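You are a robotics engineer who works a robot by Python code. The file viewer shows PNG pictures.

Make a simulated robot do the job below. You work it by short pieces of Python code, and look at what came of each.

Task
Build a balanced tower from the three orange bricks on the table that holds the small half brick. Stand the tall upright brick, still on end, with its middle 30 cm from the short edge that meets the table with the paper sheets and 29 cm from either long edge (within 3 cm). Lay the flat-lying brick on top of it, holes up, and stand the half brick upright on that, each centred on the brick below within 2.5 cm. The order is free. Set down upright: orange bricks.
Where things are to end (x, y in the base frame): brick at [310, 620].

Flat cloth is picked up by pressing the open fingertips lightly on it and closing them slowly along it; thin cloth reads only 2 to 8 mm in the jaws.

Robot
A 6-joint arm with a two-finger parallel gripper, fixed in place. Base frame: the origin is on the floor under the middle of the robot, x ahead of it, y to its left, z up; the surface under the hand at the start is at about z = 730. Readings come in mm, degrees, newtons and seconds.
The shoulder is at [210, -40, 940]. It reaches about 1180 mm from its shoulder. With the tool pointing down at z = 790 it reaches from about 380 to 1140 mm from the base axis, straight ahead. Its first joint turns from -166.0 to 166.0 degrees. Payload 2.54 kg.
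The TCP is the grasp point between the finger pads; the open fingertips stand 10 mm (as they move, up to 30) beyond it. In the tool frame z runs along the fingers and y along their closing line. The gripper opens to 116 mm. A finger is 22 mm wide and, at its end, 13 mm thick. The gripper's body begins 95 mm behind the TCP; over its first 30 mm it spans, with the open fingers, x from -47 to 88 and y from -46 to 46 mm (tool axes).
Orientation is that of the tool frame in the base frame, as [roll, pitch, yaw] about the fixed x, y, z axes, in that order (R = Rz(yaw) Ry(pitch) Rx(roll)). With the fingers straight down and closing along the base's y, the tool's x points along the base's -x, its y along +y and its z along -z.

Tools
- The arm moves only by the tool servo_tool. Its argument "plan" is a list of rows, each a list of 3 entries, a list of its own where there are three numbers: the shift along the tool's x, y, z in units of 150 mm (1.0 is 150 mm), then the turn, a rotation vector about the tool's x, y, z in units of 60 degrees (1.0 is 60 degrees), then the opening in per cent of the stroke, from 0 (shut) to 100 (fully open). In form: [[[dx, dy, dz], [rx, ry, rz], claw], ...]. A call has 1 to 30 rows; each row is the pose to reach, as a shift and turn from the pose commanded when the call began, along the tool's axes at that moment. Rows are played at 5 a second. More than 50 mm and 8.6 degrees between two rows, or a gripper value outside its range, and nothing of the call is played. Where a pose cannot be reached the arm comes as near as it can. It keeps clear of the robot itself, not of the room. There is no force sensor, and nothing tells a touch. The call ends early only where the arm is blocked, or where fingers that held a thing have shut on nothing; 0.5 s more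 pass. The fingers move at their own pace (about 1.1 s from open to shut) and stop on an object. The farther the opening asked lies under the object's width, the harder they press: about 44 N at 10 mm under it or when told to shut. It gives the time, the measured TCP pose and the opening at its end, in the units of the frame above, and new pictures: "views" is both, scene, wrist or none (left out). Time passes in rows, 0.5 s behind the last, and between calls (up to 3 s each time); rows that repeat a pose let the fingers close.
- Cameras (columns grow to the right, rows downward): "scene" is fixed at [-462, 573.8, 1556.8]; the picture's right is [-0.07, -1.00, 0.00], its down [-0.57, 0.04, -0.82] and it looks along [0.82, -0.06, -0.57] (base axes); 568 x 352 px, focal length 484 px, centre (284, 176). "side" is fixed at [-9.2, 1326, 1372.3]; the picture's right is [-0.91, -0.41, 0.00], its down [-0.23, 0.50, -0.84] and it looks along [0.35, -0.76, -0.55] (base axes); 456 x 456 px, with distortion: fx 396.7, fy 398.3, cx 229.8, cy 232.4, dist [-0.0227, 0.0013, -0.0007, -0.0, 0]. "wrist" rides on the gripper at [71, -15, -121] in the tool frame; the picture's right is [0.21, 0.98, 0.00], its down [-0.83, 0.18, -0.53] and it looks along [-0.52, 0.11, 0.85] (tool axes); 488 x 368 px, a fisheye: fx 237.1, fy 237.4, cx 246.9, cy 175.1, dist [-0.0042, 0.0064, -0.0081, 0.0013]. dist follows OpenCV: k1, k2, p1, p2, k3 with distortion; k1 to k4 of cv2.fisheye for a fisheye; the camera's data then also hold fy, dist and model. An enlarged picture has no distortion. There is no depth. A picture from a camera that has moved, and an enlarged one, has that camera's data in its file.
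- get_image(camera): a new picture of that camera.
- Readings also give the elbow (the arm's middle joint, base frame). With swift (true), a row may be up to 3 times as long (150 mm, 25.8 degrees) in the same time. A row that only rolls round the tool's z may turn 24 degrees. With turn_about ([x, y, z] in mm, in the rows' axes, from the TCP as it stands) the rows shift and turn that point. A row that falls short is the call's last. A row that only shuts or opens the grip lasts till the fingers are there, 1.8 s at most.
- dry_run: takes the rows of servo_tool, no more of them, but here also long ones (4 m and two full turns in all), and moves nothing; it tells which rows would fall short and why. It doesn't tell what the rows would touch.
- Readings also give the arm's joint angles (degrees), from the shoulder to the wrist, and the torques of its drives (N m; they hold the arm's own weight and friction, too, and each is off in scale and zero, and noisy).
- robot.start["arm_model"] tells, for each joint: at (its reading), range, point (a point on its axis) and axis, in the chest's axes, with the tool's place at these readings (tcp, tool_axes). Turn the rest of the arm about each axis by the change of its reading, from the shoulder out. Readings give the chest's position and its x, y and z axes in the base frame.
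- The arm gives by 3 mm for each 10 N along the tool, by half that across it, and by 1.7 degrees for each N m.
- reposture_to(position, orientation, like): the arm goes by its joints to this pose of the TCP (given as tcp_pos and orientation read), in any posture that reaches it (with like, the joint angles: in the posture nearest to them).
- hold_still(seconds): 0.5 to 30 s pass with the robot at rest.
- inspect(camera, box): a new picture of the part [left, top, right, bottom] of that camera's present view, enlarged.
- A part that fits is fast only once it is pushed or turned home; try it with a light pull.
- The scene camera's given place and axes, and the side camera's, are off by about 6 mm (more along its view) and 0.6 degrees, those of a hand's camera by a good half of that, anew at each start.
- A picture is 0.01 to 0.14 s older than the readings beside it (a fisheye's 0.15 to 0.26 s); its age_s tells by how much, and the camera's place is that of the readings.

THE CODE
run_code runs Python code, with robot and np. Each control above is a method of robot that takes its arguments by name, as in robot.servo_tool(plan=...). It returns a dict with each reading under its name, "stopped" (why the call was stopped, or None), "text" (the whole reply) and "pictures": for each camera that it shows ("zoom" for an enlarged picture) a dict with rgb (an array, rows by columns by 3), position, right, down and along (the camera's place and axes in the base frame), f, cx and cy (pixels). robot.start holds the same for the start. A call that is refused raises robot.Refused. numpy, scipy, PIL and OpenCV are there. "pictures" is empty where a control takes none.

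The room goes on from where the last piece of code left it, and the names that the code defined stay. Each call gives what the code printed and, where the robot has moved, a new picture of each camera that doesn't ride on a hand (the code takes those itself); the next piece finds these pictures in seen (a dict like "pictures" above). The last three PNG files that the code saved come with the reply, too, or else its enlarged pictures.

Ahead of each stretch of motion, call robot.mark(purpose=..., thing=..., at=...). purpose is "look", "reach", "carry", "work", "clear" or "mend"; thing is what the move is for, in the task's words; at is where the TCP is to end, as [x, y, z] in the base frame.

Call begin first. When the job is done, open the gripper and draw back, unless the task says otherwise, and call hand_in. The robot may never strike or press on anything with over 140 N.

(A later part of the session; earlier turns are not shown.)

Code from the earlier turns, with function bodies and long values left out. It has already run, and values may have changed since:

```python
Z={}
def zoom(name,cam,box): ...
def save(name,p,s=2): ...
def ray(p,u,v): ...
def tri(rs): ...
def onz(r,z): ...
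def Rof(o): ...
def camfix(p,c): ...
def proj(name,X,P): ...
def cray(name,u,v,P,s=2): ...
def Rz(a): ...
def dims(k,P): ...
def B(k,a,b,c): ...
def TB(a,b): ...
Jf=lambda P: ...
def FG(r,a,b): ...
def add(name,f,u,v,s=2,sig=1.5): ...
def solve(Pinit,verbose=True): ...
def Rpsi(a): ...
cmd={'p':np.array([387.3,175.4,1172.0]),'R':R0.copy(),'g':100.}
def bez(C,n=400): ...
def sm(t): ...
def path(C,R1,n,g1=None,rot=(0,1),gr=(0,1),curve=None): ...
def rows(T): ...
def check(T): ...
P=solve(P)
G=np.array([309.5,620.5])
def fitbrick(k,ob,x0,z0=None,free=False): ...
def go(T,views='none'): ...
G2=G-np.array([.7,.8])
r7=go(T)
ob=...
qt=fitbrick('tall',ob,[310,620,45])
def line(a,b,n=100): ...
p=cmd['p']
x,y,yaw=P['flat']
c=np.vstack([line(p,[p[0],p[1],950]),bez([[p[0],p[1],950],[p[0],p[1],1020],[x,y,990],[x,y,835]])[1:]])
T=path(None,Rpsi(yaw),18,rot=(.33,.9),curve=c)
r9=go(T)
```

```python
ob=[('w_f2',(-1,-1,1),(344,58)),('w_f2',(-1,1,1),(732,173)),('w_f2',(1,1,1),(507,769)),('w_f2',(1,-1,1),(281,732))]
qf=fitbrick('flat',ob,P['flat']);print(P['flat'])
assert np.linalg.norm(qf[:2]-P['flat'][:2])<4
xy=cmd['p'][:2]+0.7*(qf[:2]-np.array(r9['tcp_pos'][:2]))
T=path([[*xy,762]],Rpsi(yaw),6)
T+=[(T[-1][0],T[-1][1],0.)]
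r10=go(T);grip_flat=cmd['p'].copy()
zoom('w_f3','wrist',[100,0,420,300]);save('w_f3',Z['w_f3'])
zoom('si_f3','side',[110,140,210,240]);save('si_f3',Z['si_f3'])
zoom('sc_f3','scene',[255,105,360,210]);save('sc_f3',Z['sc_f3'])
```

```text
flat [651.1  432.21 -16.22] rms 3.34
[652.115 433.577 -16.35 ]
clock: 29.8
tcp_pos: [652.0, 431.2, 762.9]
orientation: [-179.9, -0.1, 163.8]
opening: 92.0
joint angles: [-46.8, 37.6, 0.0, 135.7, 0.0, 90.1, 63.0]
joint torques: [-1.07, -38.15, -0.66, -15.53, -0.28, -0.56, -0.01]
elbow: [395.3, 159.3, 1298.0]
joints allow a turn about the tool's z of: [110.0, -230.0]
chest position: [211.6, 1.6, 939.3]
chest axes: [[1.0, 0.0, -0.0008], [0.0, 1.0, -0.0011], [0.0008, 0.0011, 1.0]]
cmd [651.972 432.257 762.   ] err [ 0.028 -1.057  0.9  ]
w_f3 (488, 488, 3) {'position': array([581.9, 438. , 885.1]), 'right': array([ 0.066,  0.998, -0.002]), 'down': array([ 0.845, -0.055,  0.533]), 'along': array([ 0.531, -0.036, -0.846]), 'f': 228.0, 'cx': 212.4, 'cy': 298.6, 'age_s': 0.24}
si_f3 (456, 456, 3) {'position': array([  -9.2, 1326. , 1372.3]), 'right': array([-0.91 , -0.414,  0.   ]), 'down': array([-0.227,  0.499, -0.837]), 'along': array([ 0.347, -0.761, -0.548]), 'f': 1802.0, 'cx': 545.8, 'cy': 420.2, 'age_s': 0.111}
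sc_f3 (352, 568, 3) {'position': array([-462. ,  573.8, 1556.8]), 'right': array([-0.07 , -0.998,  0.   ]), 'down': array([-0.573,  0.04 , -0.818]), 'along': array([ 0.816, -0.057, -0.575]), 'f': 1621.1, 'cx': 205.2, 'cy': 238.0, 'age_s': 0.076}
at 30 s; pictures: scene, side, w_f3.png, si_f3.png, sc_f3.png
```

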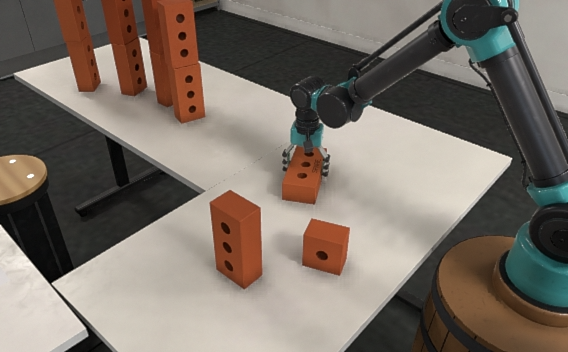

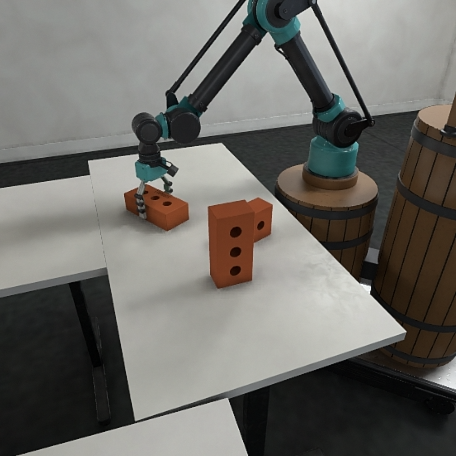

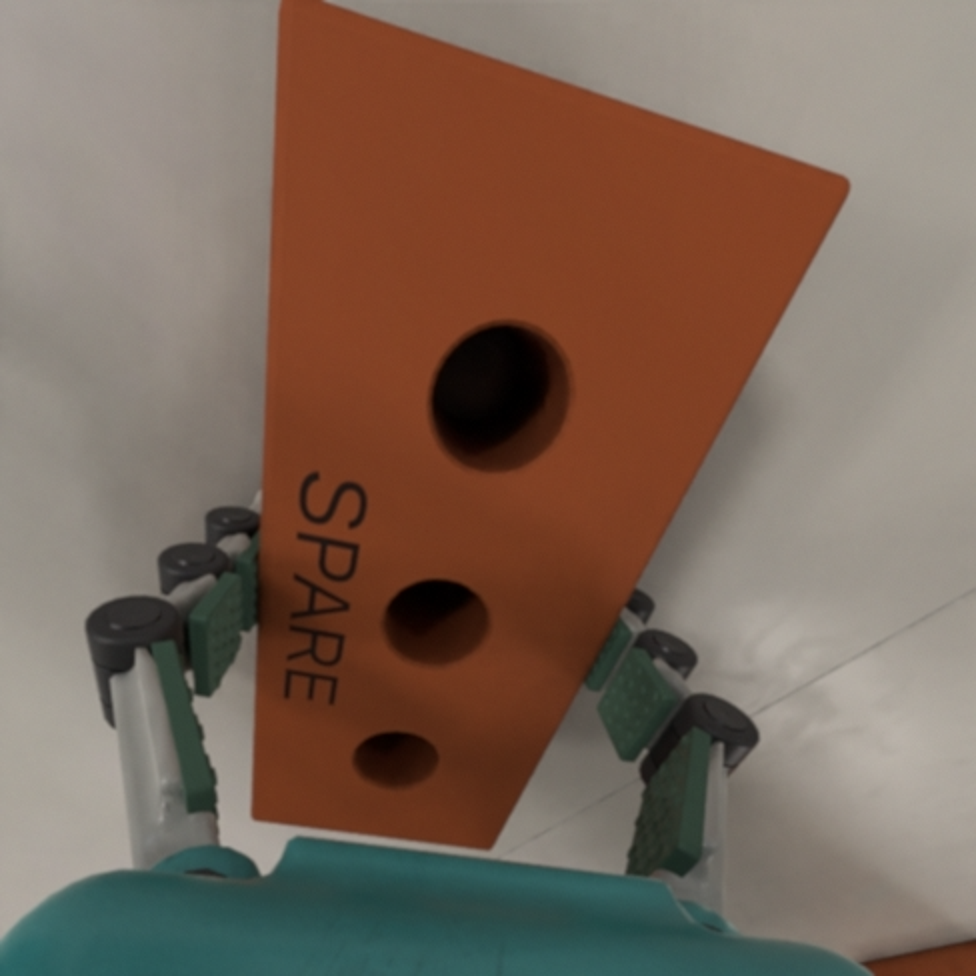

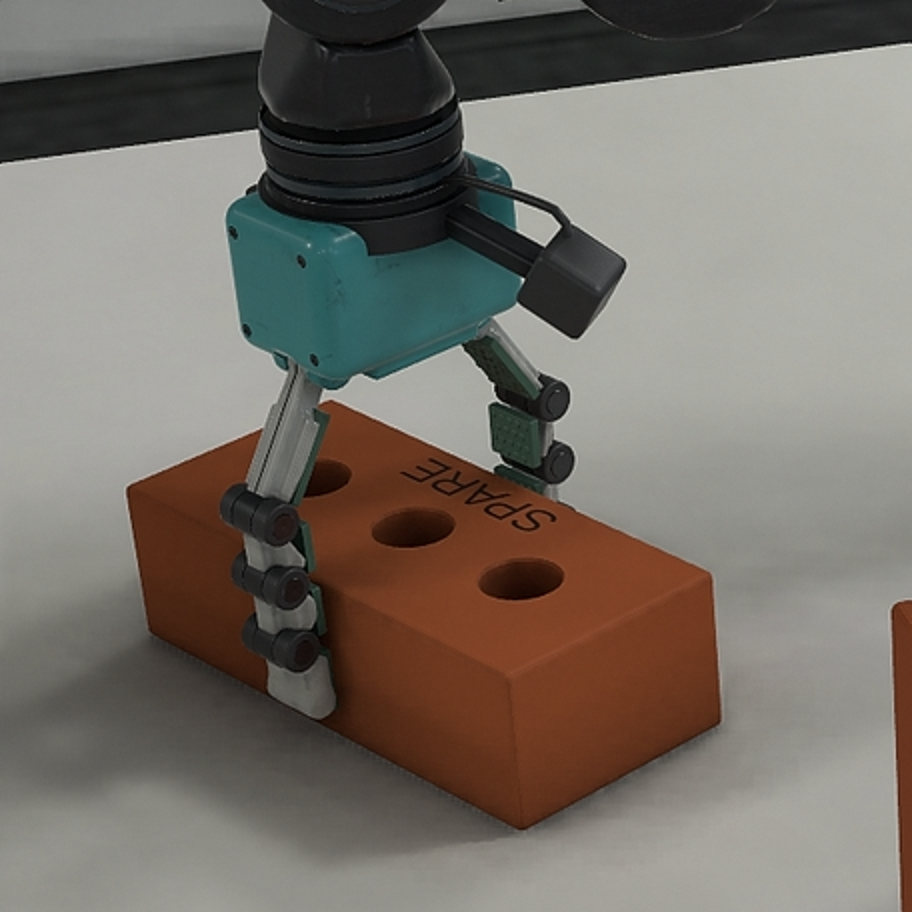

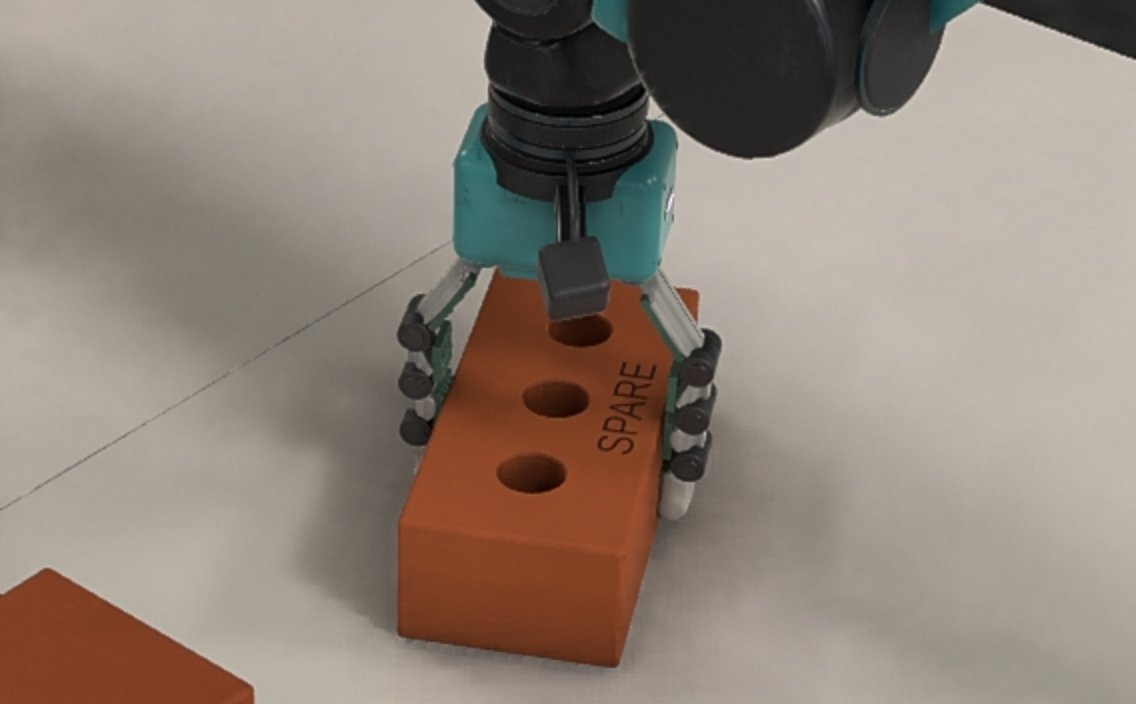

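```python
p=cmd['p'];G3=np.array([309.8,618.4])
T=path([[p[0],p[1],900],[590,467,1030],[*G3,1045],[*G3,981]],Rpsi(45.1),24,rot=(.18,.85));check(T)
a=np.array([t[0] for t in T]);dd=np.linalg.norm(a[:,:2]-G3,axis=1);print(np.c_[a,dd].round(0))
assert a[dd<200,2].min()>=980
robot.mark(purpose='carry',thing='flat-lying brick',at=[310.5,620.,961.5])
r11=go(T)
zoom('w_f4','wrist',[100,0,420,300]);save('w_f4',Z['w_f4'])
zoom('si_f4','side',[165,130,295,260]);save('si_f4',Z['si_f4'])
zoom('sc_f4','scene',[175,130,300,250]);save('sc_f4',Z['sc_f4'])
```

```text
rows 24 max step 33.7 max turn 5.7
every row is in reach
[[ 652.  432.  765.  390.]
 [ 652.  432.  773.  389.]
 [ 651.  433.  785.  389.]
 [ 650.  433.  802.  387.]
 [ 647.  435.  822.  383.]
 [ 641.  438.  845.  377.]
 [ 632.  443.  870.  367.]
 [ 619.  450.  895.  352.]
 [ 602.  460.  919.  333.]
 [ 581.  471.  941.  309.]
 [ 558.  484.  960.  282.]
 [ 532.  498.  976.  252.]
 [ 504.  513.  989.  221.]
 [ 476.  528. 1000.  189.]
 [ 449.  543. 1007.  158.]
 [ 422.  558. 1011.  127.]
 [ 396.  572. 1014.   98.]
 [ 373.  584. 1013.   72.]
 [ 352.  596. 1011.   48.]
 [ 334.  605. 1006.   28.]
 [ 321.  612.  999.   13.]
 [ 313.  617.  991.    3.]
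 [ 310.  618.  984.    0.]
 [ 310.  618.  981.    0.]]
clock: 35.0
tcp_pos: [312.2, 618.9, 980.4]
orientation: [179.9, 0.0, -134.9]
opening: 92.0
joint angles: [-81.2, 25.0, 0.0, 107.2, 0.1, 89.8, 36.2]
joint torques: [-0.96, -35.68, -0.51, -22.21, -0.05, -0.17, -0.07]
elbow: [238.4, 148.1, 1343.1]
joints allow a turn about the tool's z of: [130.0, -200.0]
chest position: [211.4, 2.1, 939.4]
chest axes: [[1.0, 0.0001, -0.0005], [-0.0001, 1.0, -0.0016], [0.0005, 0.0016, 1.0]]
cmd [309.8 618.4 981. ] err [ 2.4  0.5 -0.6]
w_f4 (488, 488, 3) {'position': array([ 274.4,  557.6, 1099.9]), 'right': array([-0.843,  0.538,  0.003]), 'down': array([0.456, 0.712, 0.534]), 'along': array([ 0.285,  0.452, -0.845]), 'f': 228.0, 'cx': 212.4, 'cy': 298.6, 'age_s': 0.228}
si_f4 (456, 456, 3) {'position': array([  -9.2, 1326. , 1372.3]), 'right': array([-0.91 , -0.414,  0.   ]), 'down': array([-0.227,  0.499, -0.837]), 'along': array([ 0.347, -0.761, -0.548]), 'f': 1389.4, 'cx': 227.3, 'cy': 358.6, 'age_s': 0.1}
sc_f4 (352, 568, 3) {'position': array([-462. ,  573.8, 1556.8]), 'right': array([-0.07 , -0.998,  0.   ]), 'down': array([-0.573,  0.04 , -0.818]), 'along': array([ 0.816, -0.057, -0.575]), 'f': 1418.4, 'cx': 420.4, 'cy': 134.9, 'age_s': 0.064}
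at 35 s; pictures: scene, side, w_f4.png, si_f4.png, sc_f4.png
```

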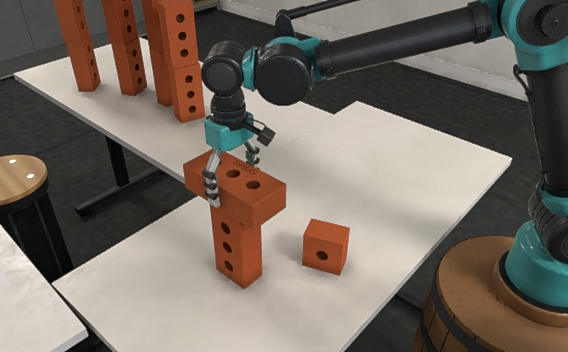

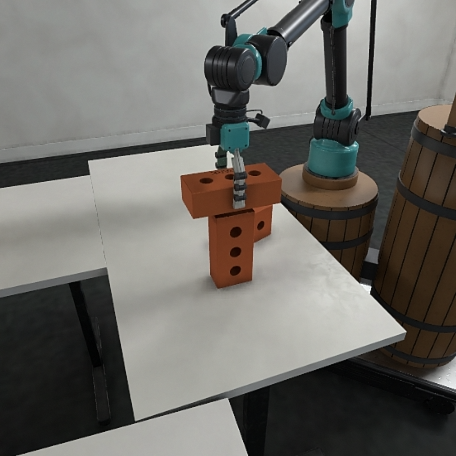

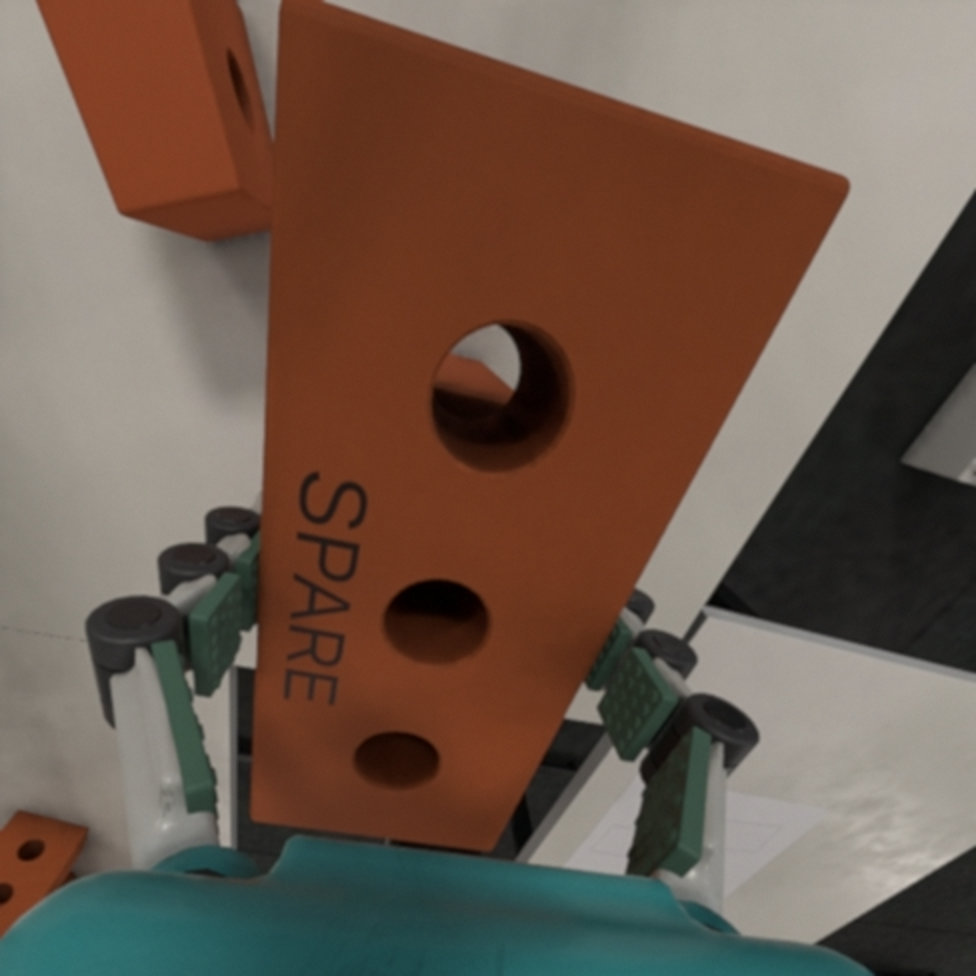

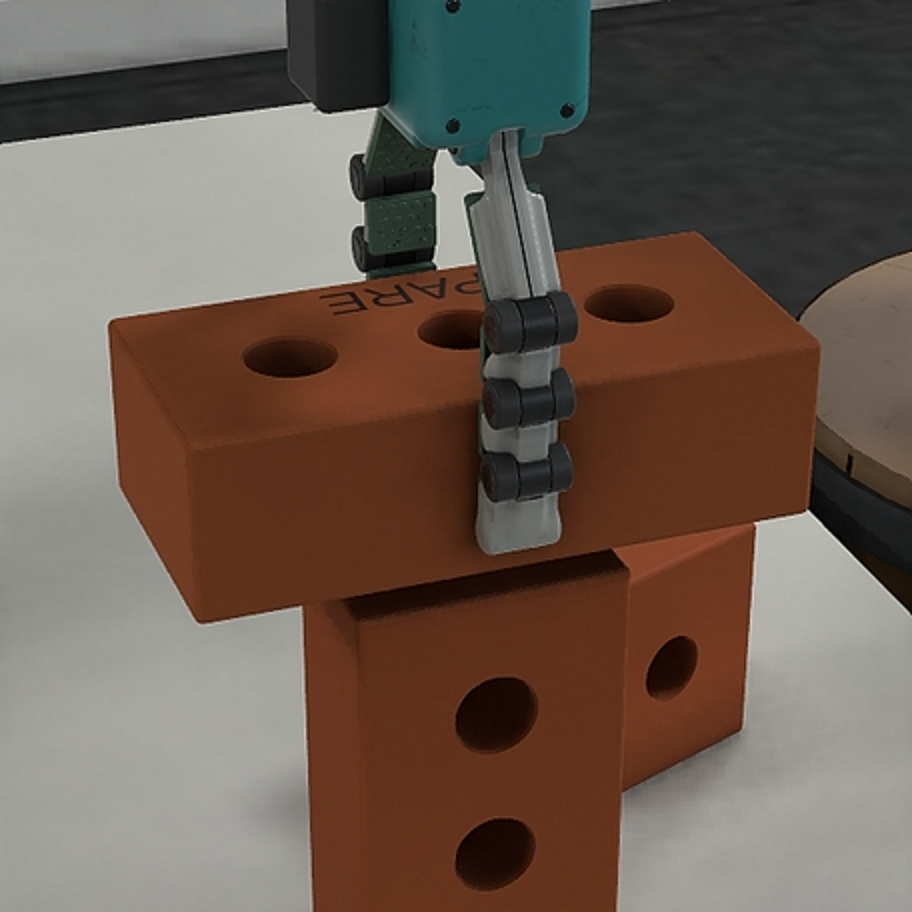

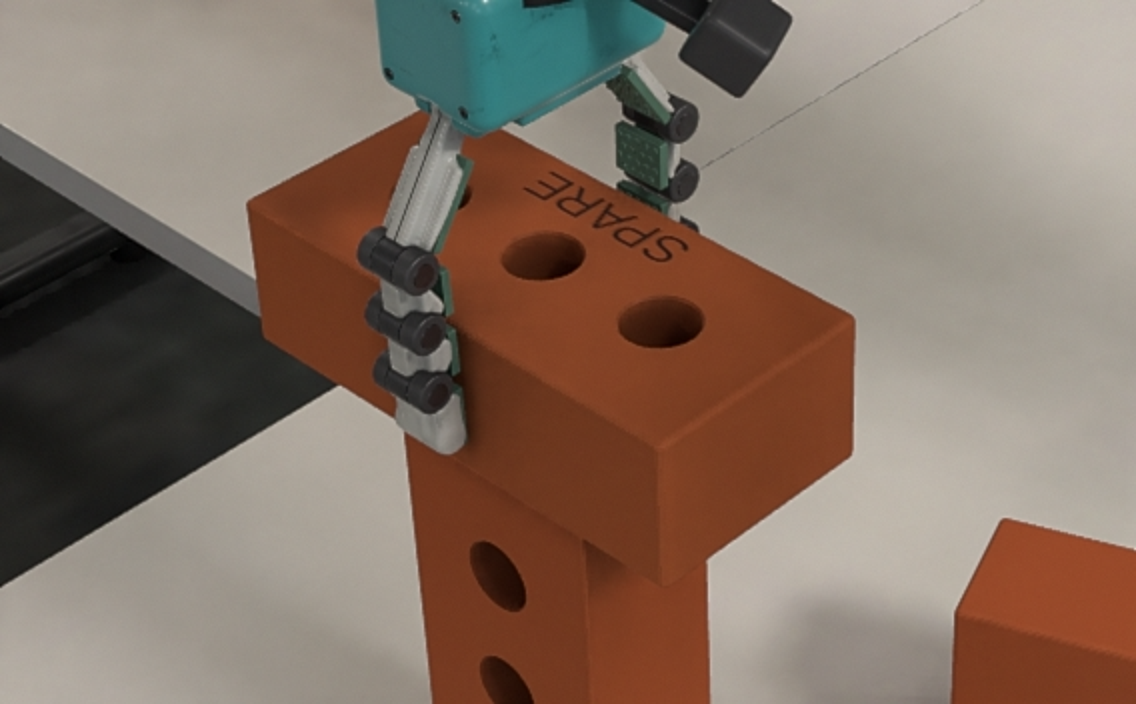

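```python
ob=[('si_f4',(1,-1,1),(107,320)),('si_f4',(1,1,1),(191,449)),('si_f4',(-1,1,1),(821,346)),('si_f4',(-1,-1,1),(695,230)),('si_f4',(1,1,0),(199,625)),('si_f4',(-1,1,0),(809,511)),('si_f4',(1,-1,0),(118,485)),
('sc_f4',(1,1,1),(245,203)),('sc_f4',(-1,-1,1),(856,317)),('sc_f4',(-1,1,1),(659,448)),('sc_f4',(1,1,0),(263,337)),('sc_f4',(-1,1,0),(665,587)),('sc_f4',(-1,-1,0),(853,454))]
q=fitbrick('flat',ob,[310,620,45],z0=948,free=True);print('offset',q[:2]-qt[:2],'gap',q[3]-(P['tz'][0]+P['dim'][0]))
```

```text
flat [311.56 619.8   45.1  947.44  -0.19  -0.25] rms 0.64
offset [ 0.96  -0.205] gap 18.995499321751936
at 35 s; pictures: none, as the robot has not moved
```

```python
T=path([[309.1,618.5,961.6]],Rpsi(45.1),6)
r12=go(T)
if not r12['stopped'] and r12['opening']>88:
    robot.mark(purpose='clear',thing='flat-lying brick',at=[310.5,620.,961.5])
    r13=go([(cmd['p'],cmd['R'],100.)])
zoom('si_f5','side',[165,130,295,260]);save('si_f5',Z['si_f5'])
zoom('sc_f5','scene',[175,130,300,250]);save('sc_f5',Z['sc_f5'])
```

```text
clock: 36.4
tcp_pos: [310.0, 618.1, 962.4]
orientation: [-180.0, 0.0, -134.9]
opening: 92.0
joint angles: [-81.4, 25.6, 0.0, 109.5, 0.1, 89.9, 36.3]
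joint torques: [-0.08, -33.71, -0.59, -17.01, -0.1, 0.01, -0.12]
elbow: [238.2, 148.6, 1342.9]
joints allow a turn about the tool's z of: [130.0, -200.0]
chest position: [211.3, 1.8, 939.4]
chest axes: [[1.0, 0.0, -0.0004], [0.0, 1.0, -0.0013], [0.0004, 0.0013, 1.0]]
cmd [309.1 618.5 961.6] err [ 0.9 -0.4  0.8]
clock: 37.4
tcp_pos: [309.3, 618.7, 959.0]
orientation: [-180.0, -0.1, -134.9]
opening: 116.2
joint angles: [-81.4, 25.7, 0.0, 109.9, 0.1, 90.0, 36.4]
joint torques: [-1.49, -35.47, -1.46, -21.79, -0.02, -0.1, -0.05]
elbow: [244.5, 150.7, 1339.2]
joints allow a turn about the tool's z of: [130.0, -200.0]
chest position: [211.4, 2.0, 939.4]
chest axes: [[1.0, 0.0, -0.0005], [0.0, 1.0, -0.0015], [0.0005, 0.0015, 1.0]]
cmd [309.1 618.5 961.6] err [ 0.2  0.2 -2.6]
si_f5 (456, 456, 3) {'position': array([  -9.2, 1326. , 1372.3]), 'right': array([-0.91 , -0.414,  0.   ]), 'down': array([-0.227,  0.499, -0.837]), 'along': array([ 0.347, -0.761, -0.548]), 'f': 1389.4, 'cx': 227.3, 'cy': 358.6, 'age_s': 0.094}
sc_f5 (352, 568, 3) {'position': array([-462. ,  573.8, 1556.8]), 'right': array([-0.07 , -0.998,  0.   ]), 'down': array([-0.573,  0.04 , -0.818]), 'along': array([ 0.816, -0.057, -0.575]), 'f': 1418.4, 'cx': 420.4, 'cy': 134.9, 'age_s': 0.126}
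at 37 s; pictures: scene, side, si_f5.png, sc_f5.png
```

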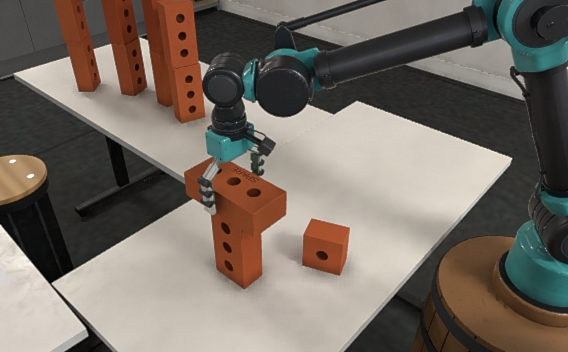

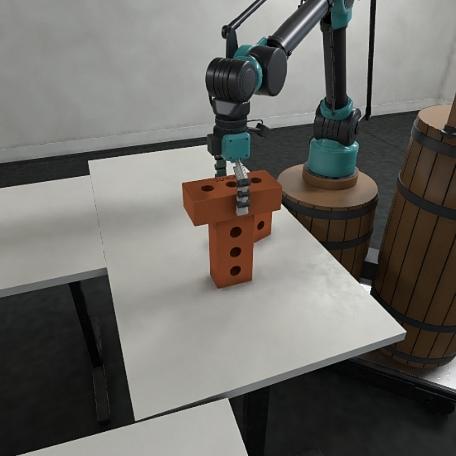

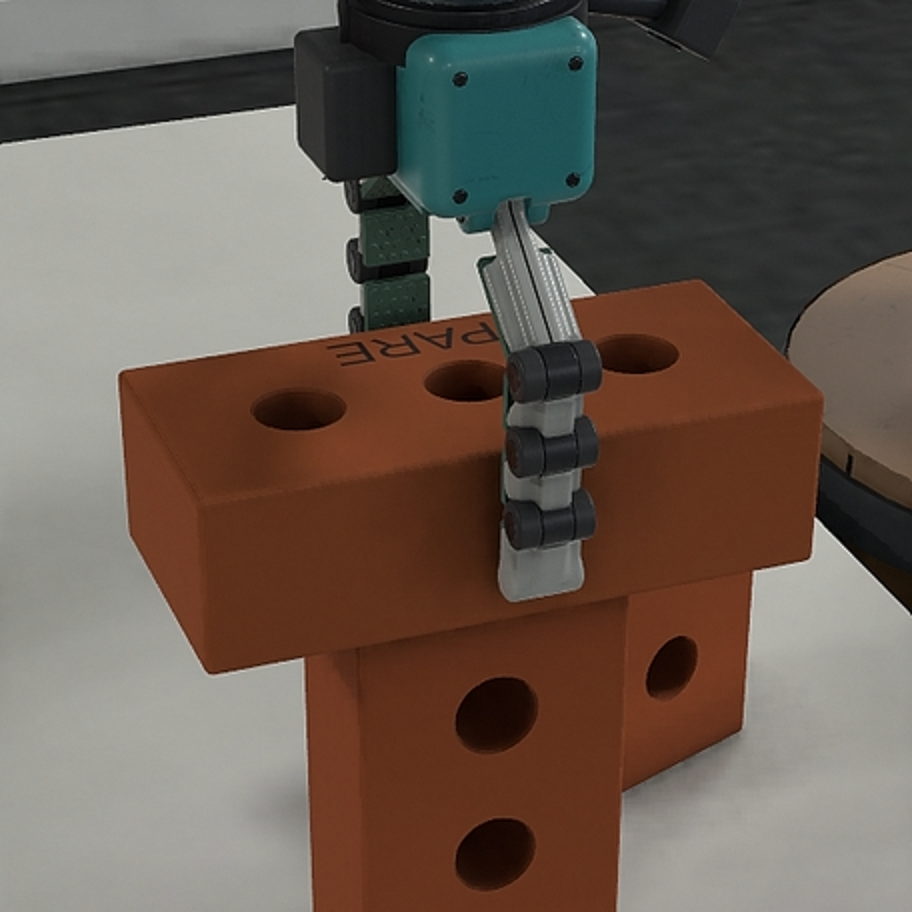

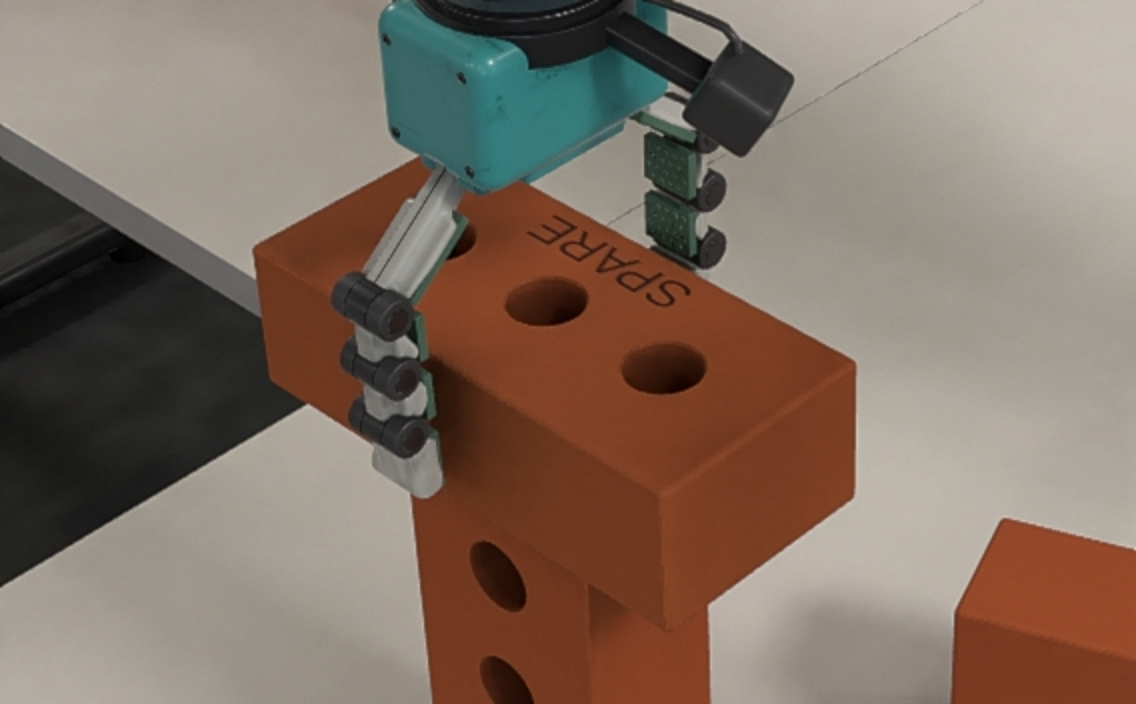

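```python
ob=[('si_f5',(1,-1,1),(117,372)),('si_f5',(1,1,1),(202,504)),('si_f5',(-1,1,1),(824,397)),('si_f5',(-1,-1,1),(699,278)),('si_f5',(1,1,0),(209,676)),('si_f5',(-1,1,0),(811,559)),('si_f5',(1,-1,0),(128,534)),
('sc_f5',(1,1,1),(252,248)),('sc_f5',(-1,-1,1),(857,363)),('sc_f5',(-1,1,1),(662,497)),('sc_f5',(1,1,0),(270,378)),('sc_f5',(-1,1,0),(668,631)),('sc_f5',(-1,-1,0),(855,497))]
qf2=fitbrick('flat',ob,[310,620,45],z0=930,free=True)
hx,hy,hyaw=P['half']
n=Rz(hyaw)@np.array([0,1,0]);c=B('half',0,1,1)(P)
for uv in [(512,382),(516,474)]:
    o,d=cray('sc_half',*uv,P);print('hole',o+d*((c-o)@n)/(d@n)-c)
def boxpts(lo,hi): return np.array(np.meshgrid(*[np.linspace(a,b,7) for a,b in zip(lo,hi)])).reshape(3,-1).T
hand=np.vstack([boxpts([-15,44,-70],[15,80,12]),boxpts([-15,-80,-70],[15,-44,12]),boxpts([-50,-48,-190],[92,48,-95]),boxpts([-75,-75,-300],[75,75,-190])])
def clear(T,pp=hand):
    out=[]
    for p,R,g in T:
        X=(p+pp@R.T-np.array([qf2[0],qf2[1],qf2[3]+29.5]))@Rz(qf2[2])
        out.append(np.linalg.norm(np.maximum(np.abs(X)-[100,46,30],0),axis=1).min())
    return np.array(out)
p=cmd['p']
c=np.vstack([line(p,[p[0],p[1],1012]),bez([[p[0],p[1],1012],[p[0],p[1],1075],[hx+5,hy+10,1075],[hx,hy,1010],[hx,hy,880]])[1:]])
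T=path(None,Rpsi(hyaw),16,g1=80,rot=(.35,.8),gr=(.6,.85),curve=c);check(T);print(np.c_[np.array([t[0] for t in T]),clear(T),[t[2] for t in T]].round(0))
```

```text
flat [309.52 619.26  45.08 930.13  -0.24  -0.18] rms 0.71
hole [  0.814   1.807 -34.888]
hole [ -0.257  -0.569 -64.609]
rows 16 max step 36.4 max turn 4.2
every row is in reach
[[ 309.  618.  966.    0.  100.]
 [ 309.  618.  978.    0.  100.]
 [ 309.  618.  998.    0.  100.]
 [ 309.  616. 1022.   21.  100.]
 [ 312.  596. 1042.   41.  100.]
 [ 316.  564. 1052.   50.  100.]
 [ 321.  529. 1053.   52.  100.]
 [ 325.  494. 1046.   44.  100.]
 [ 328.  463. 1028.   26.  100.]
 [ 330.  440. 1001.   21.   98.]
 [ 331.  429.  970.   38.   93.]
 [ 331.  423.  941.   46.   88.]
 [ 331.  422.  916.   48.   83.]
 [ 331.  421.  897.   46.   80.]
 [ 331.  421.  884.   46.   80.]
 [ 331.  421.  880.   46.   80.]]
at 37 s; pictures: scene, side
```

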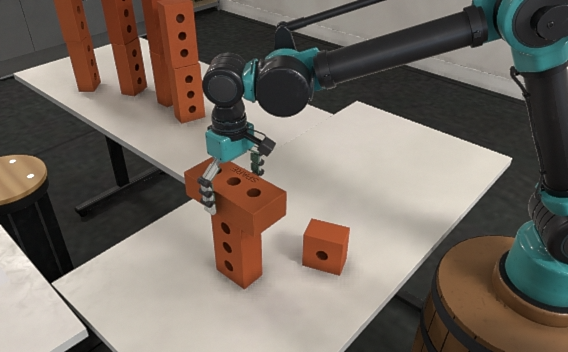

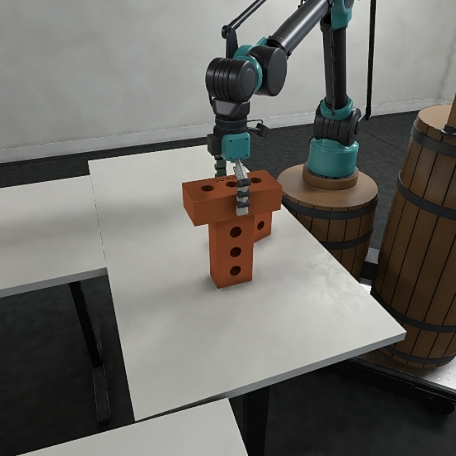

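```python
hand=np.vstack([boxpts([-15,57,-70],[15,80,12]),boxpts([-15,-80,-70],[15,-57,12]),boxpts([-50,-48,-190],[92,48,-95]),boxpts([-75,-75,-300],[75,75,-190])])
H=np.array([hx-.6,hy-1.0])
c=np.vstack([line(p,[p[0],p[1],1018]),bez([[p[0],p[1],1018],[p[0],p[1],1085],[hx+10,hy-10,1085],[*H,1020],[*H,880]])[1:]])
T=path(None,Rpsi(hyaw),17,g1=80,rot=(.35,.8),gr=(.4,.7),curve=c)
d=robot.dry_run(plan=rows(T+[(np.array([*H,850.]),T[-1][1],80),(np.array([*H,818.]),T[-1][1],80)]))['text'];print(d,clear(T).round(0),clear([(np.array([*H,818.]),T[-1][1],80)]))
assert 'every row is in reach' in d
robot.mark(purpose='reach',thing='half brick',at=[float(hx),float(hy),819.])
r14=go(T)
zoom('w_h2','wrist',[150,40,350,220]);save('w_h2',Z['w_h2'])
zoom('sc_h2','scene',[240,130,400,290]);save('sc_h2',Z['sc_h2'])
```

```text
every row is in reach [ 0.  0.  0. 18. 42. 55. 61. 59. 48. 29. 34. 44. 49. 50. 47. 47. 47.] [22.224]
clock: 41.3
tcp_pos: [331.9, 419.3, 879.1]
orientation: [-179.9, 0.1, -114.3]
opening: 92.7
joint angles: [-75.3, 9.2, 0.0, 130.0, -0.1, 89.9, 9.5]
joint torques: [-0.45, -22.35, -1.15, -17.97, -0.08, -0.17, -0.06]
elbow: [227.8, 32.3, 1377.7]
joints allow a turn about the tool's z of: [160.0, -180.0]
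chest position: [211.4, 1.4, 939.4]
chest axes: [[1.0, 0.0, -0.0005], [0.0, 1.0, -0.0008], [0.0005, 0.0008, 1.0]]
cmd [330.064 420.162 880.   ] err [ 1.836 -0.862 -0.9  ]
w_h2 (488, 488, 3) {'position': array([ 315.8,  347.1, 1000.5]), 'right': array([-0.979,  0.206, -0.002]), 'down': array([0.173, 0.828, 0.534]), 'along': array([ 0.112,  0.522, -0.846]), 'f': 477.2, 'cx': 235.1, 'cy': 360.3, 'age_s': 0.231}
sc_h2 (352, 568, 3) {'position': array([-462. ,  573.8, 1556.8]), 'right': array([-0.07 , -0.998,  0.   ]), 'down': array([-0.573,  0.04 , -0.818]), 'along': array([ 0.816, -0.057, -0.575]), 'f': 1063.8, 'cx': 204.8, 'cy': 101.2, 'age_s': 0.1}
at 41 s; pictures: scene, side, w_h2.png, sc_h2.png
```

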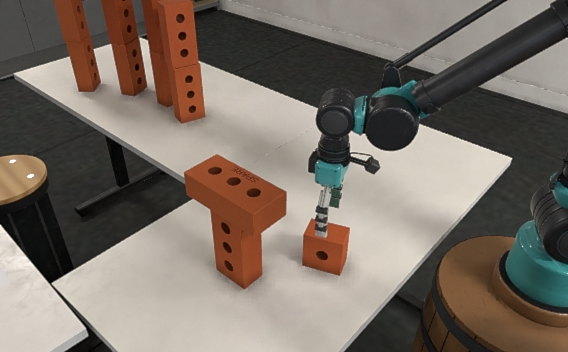

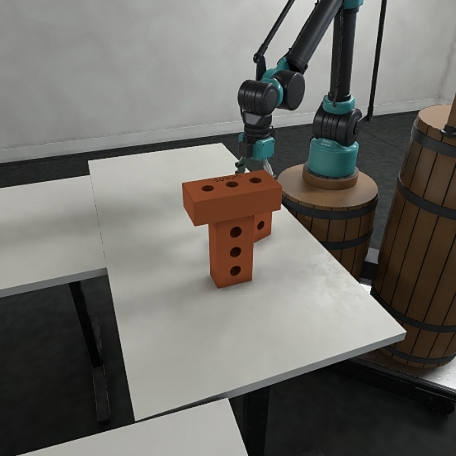

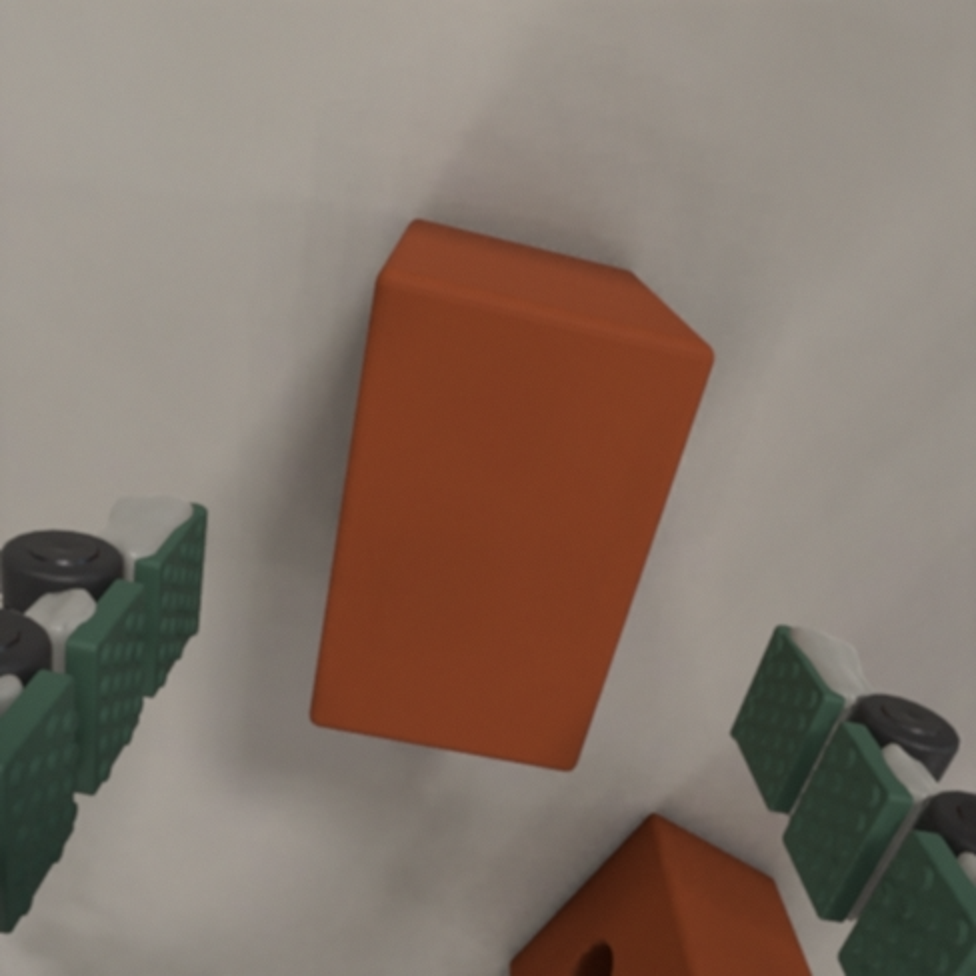

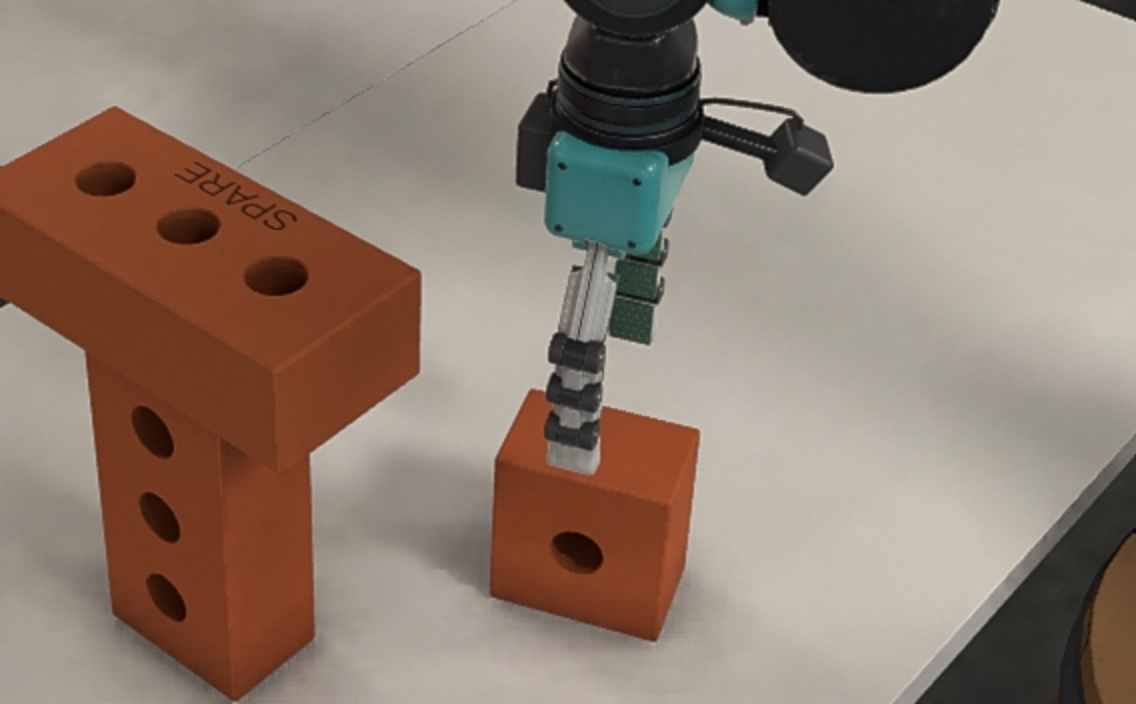

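```python
ob=[('w_h2',(-1,-1,1),(376,277)),('w_h2',(-1,1,1),(716,352)),('w_h2',(1,1,1),(575,773)),('w_h2',(1,-1,1),(309,723)),('w_h2',(-1,-1,0),(414,217)),('w_h2',(-1,1,0),(631,270))]
qh=fitbrick('half',ob,P['half']);print(P['half'])
assert np.linalg.norm(qh[:2]-P['half'][:2])<4
T=path([[*H,820]],Rpsi(hyaw),6)
T+=[(T[-1][0],T[-1][1],0.)]
r15=go(T)
zoom('w_h3','wrist',[100,60,400,300]);save('w_h3',Z['w_h3'])
zoom('sc_h3','scene',[240,130,400,290]);save('sc_h3',Z['sc_h3'])
```

```text
half [329.02 418.73  66.06] rms 1.5
[330.664 421.162  65.738]
clock: 44.5
tcp_pos: [331.6, 419.6, 819.3]
orientation: [-179.9, -0.1, -114.2]
opening: 59.7
joint angles: [-75.3, 15.9, 0.0, 140.0, -0.1, 90.1, 9.6]
joint torques: [-0.63, -24.05, -0.22, -14.86, -0.05, -0.34, -0.02]
elbow: [241.9, 78.9, 1368.3]
joints allow a turn about the tool's z of: [160.0, -180.0]
chest position: [211.4, 1.5, 939.4]
chest axes: [[1.0, 0.0, -0.0005], [0.0, 1.0, -0.0009], [0.0005, 0.0009, 1.0]]
cmd [330.064 420.162 820.   ] err [ 1.536 -0.562 -0.7  ]
w_h3 (488, 488, 3) {'position': array([317.6, 349.6, 941. ]), 'right': array([-0.979,  0.204, -0.001]), 'down': array([0.173, 0.83 , 0.531]), 'along': array([ 0.109,  0.519, -0.848]), 'f': 293.3, 'cx': 236.8, 'cy': 233.8, 'age_s': 0.24}
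sc_h3 (352, 568, 3) {'position': array([-462. ,  573.8, 1556.8]), 'right': array([-0.07 , -0.998,  0.   ]), 'down': array([-0.573,  0.04 , -0.818]), 'along': array([ 0.816, -0.057, -0.575]), 'f': 1063.8, 'cx': 204.8, 'cy': 101.2, 'age_s': 0.076}
at 45 s; pictures: scene, side, w_h3.png, sc_h3.png
```

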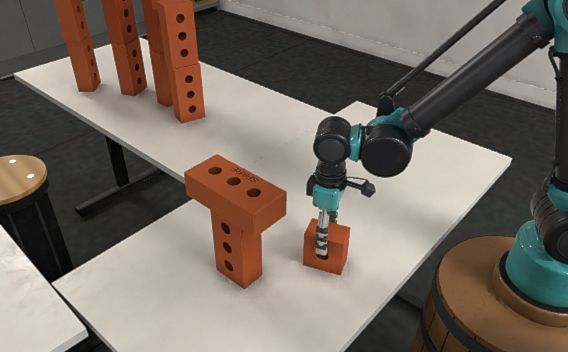

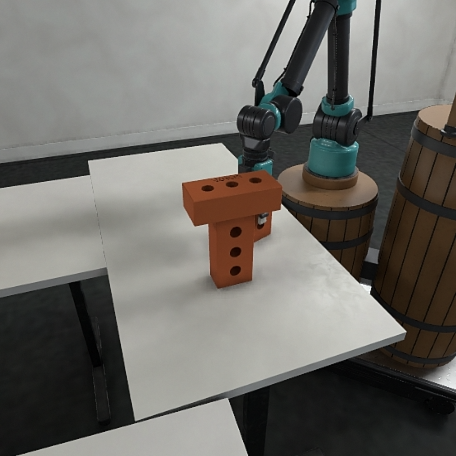

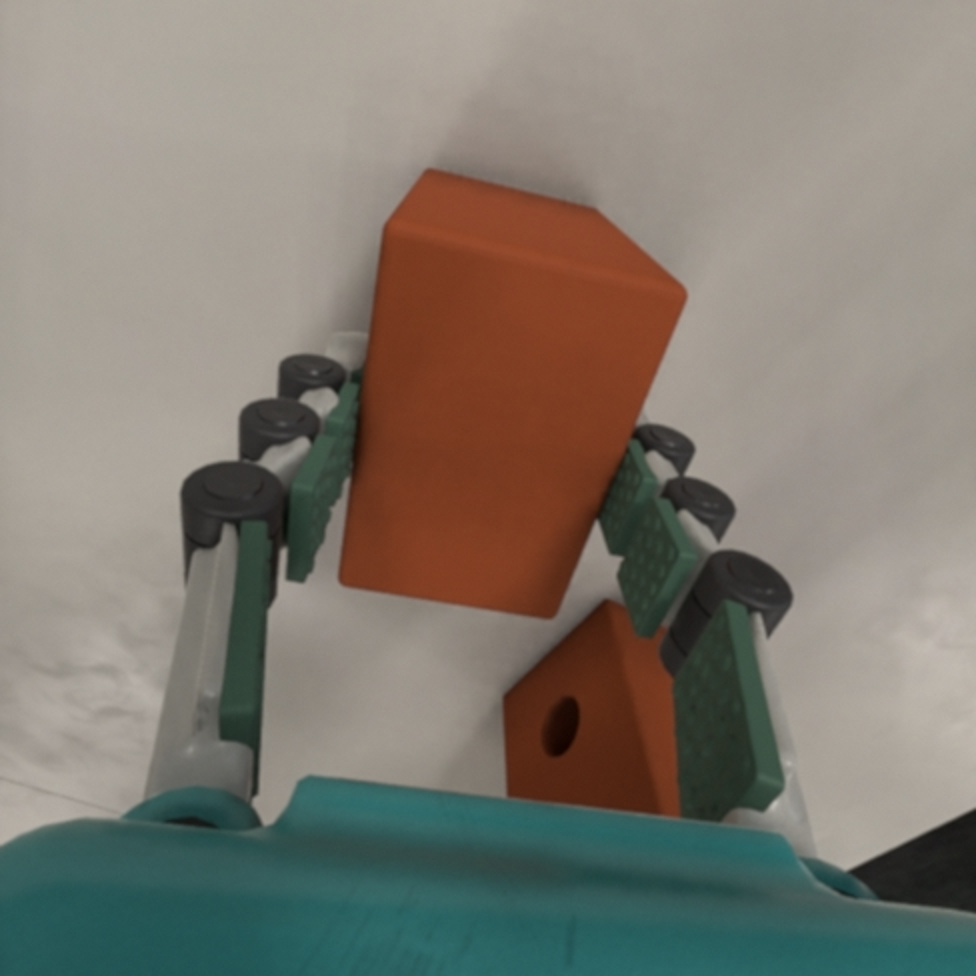

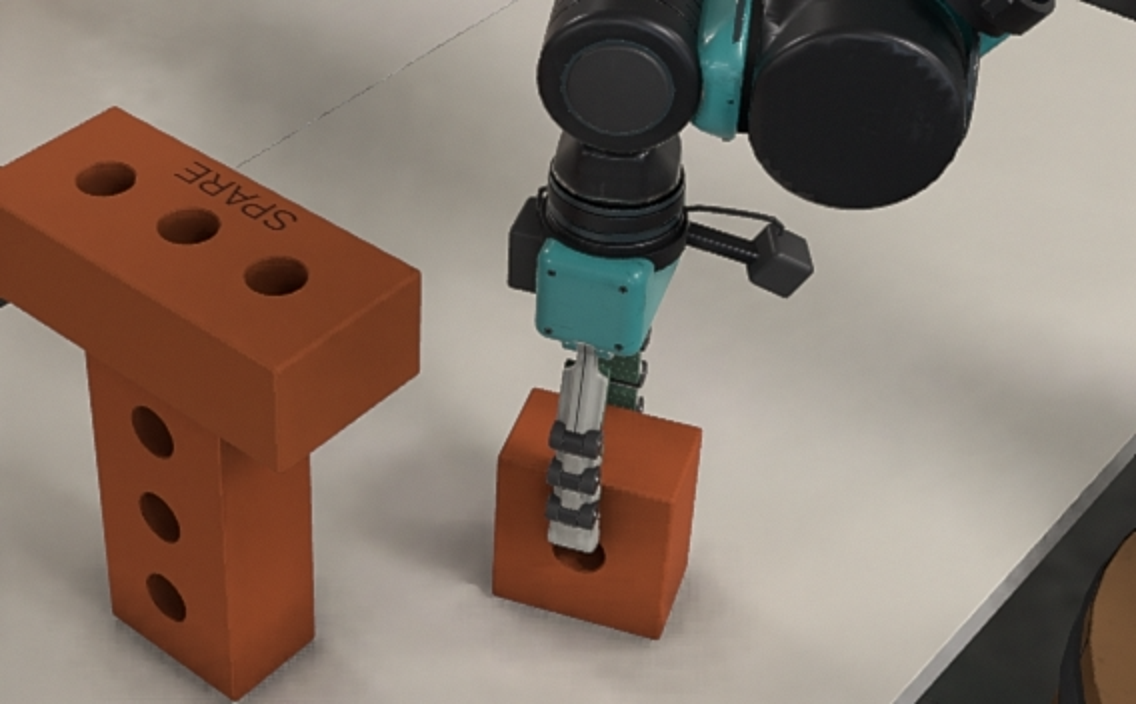

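```python
p=cmd['p'];G4=np.array([309.2,619.0])
c=np.vstack([line(p,[p[0],p[1],1000]),bez([[p[0],p[1],1000],[p[0],p[1],1150],[326,460,1155],[*G4,1155],[*G4,1100]])[1:]])
T=path(None,Rpsi(45.1),22,rot=(.45,.85),curve=c)
cl=clear(T,np.vstack([hand,boxpts([-47,-31,-10],[47,31,91])]));print(cl.round(0))
d=robot.dry_run(plan=rows(T))['text'];print(d)
assert 'every row is in reach' in d and cl.min()>17
robot.mark(purpose='carry',thing='half brick',at=[310.,619.5,1080.5])
r16=go(T)
zoom('w_h4','wrist',[100,60,400,300]);save('w_h4',Z['w_h4'])
zoom('si_h4','side',[165,100,295,230]);save('si_h4',Z['si_h4'])
zoom('sc_h4','scene',[175,105,300,230]);save('sc_h4',Z['sc_h4'])
```

```text
[27. 34. 47. 47. 47. 49. 50. 50. 50. 59. 60. 56. 58. 60. 62. 61. 57. 50. 41. 31. 22. 19.]
every row is in reach
clock: 49.4
tcp_pos: [309.0, 620.1, 1099.7]
orientation: [180.0, 0.2, -134.6]
opening: 59.7
joint angles: [-81.5, 22.4, 0.0, 90.8, -0.1, 89.8, 36.2]
joint torques: [-0.42, -35.71, -0.9, -22.43, 0.0, -0.44, -0.12]
elbow: [234.7, 127.1, 1352.5]
joints allow a turn about the tool's z of: [130.0, -200.0]
chest position: [211.4, 2.0, 939.4]
chest axes: [[1.0, 0.0, -0.0005], [0.0, 1.0, -0.0015], [0.0005, 0.0015, 1.0]]
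cmd [ 309.2  619.  1100. ] err [-0.2  1.1 -0.3]
w_h4 (488, 488, 3) {'position': array([ 270.9,  557. , 1220.2]), 'right': array([-0.847,  0.532, -0.001]), 'down': array([0.449, 0.715, 0.537]), 'along': array([ 0.287,  0.454, -0.844]), 'f': 293.3, 'cx': 236.8, 'cy': 233.8, 'age_s': 0.246}
si_h4 (456, 456, 3) {'position': array([  -9.2, 1326. , 1372.3]), 'right': array([-0.91 , -0.414,  0.   ]), 'down': array([-0.227,  0.499, -0.837]), 'along': array([ 0.347, -0.761, -0.548]), 'f': 1388.5, 'cx': 227.2, 'cy': 463.4, 'age_s': 0.084}
sc_h4 (352, 568, 3) {'position': array([-462. ,  573.8, 1556.8]), 'right': array([-0.07 , -0.998,  0.   ]), 'down': array([-0.573,  0.04 , -0.818]), 'along': array([ 0.816, -0.057, -0.575]), 'f': 1361.7, 'cx': 414.9, 'cy': 199.9, 'age_s': 0.116}
at 49 s; pictures: scene, side, w_h4.png, si_h4.png, sc_h4.png
```

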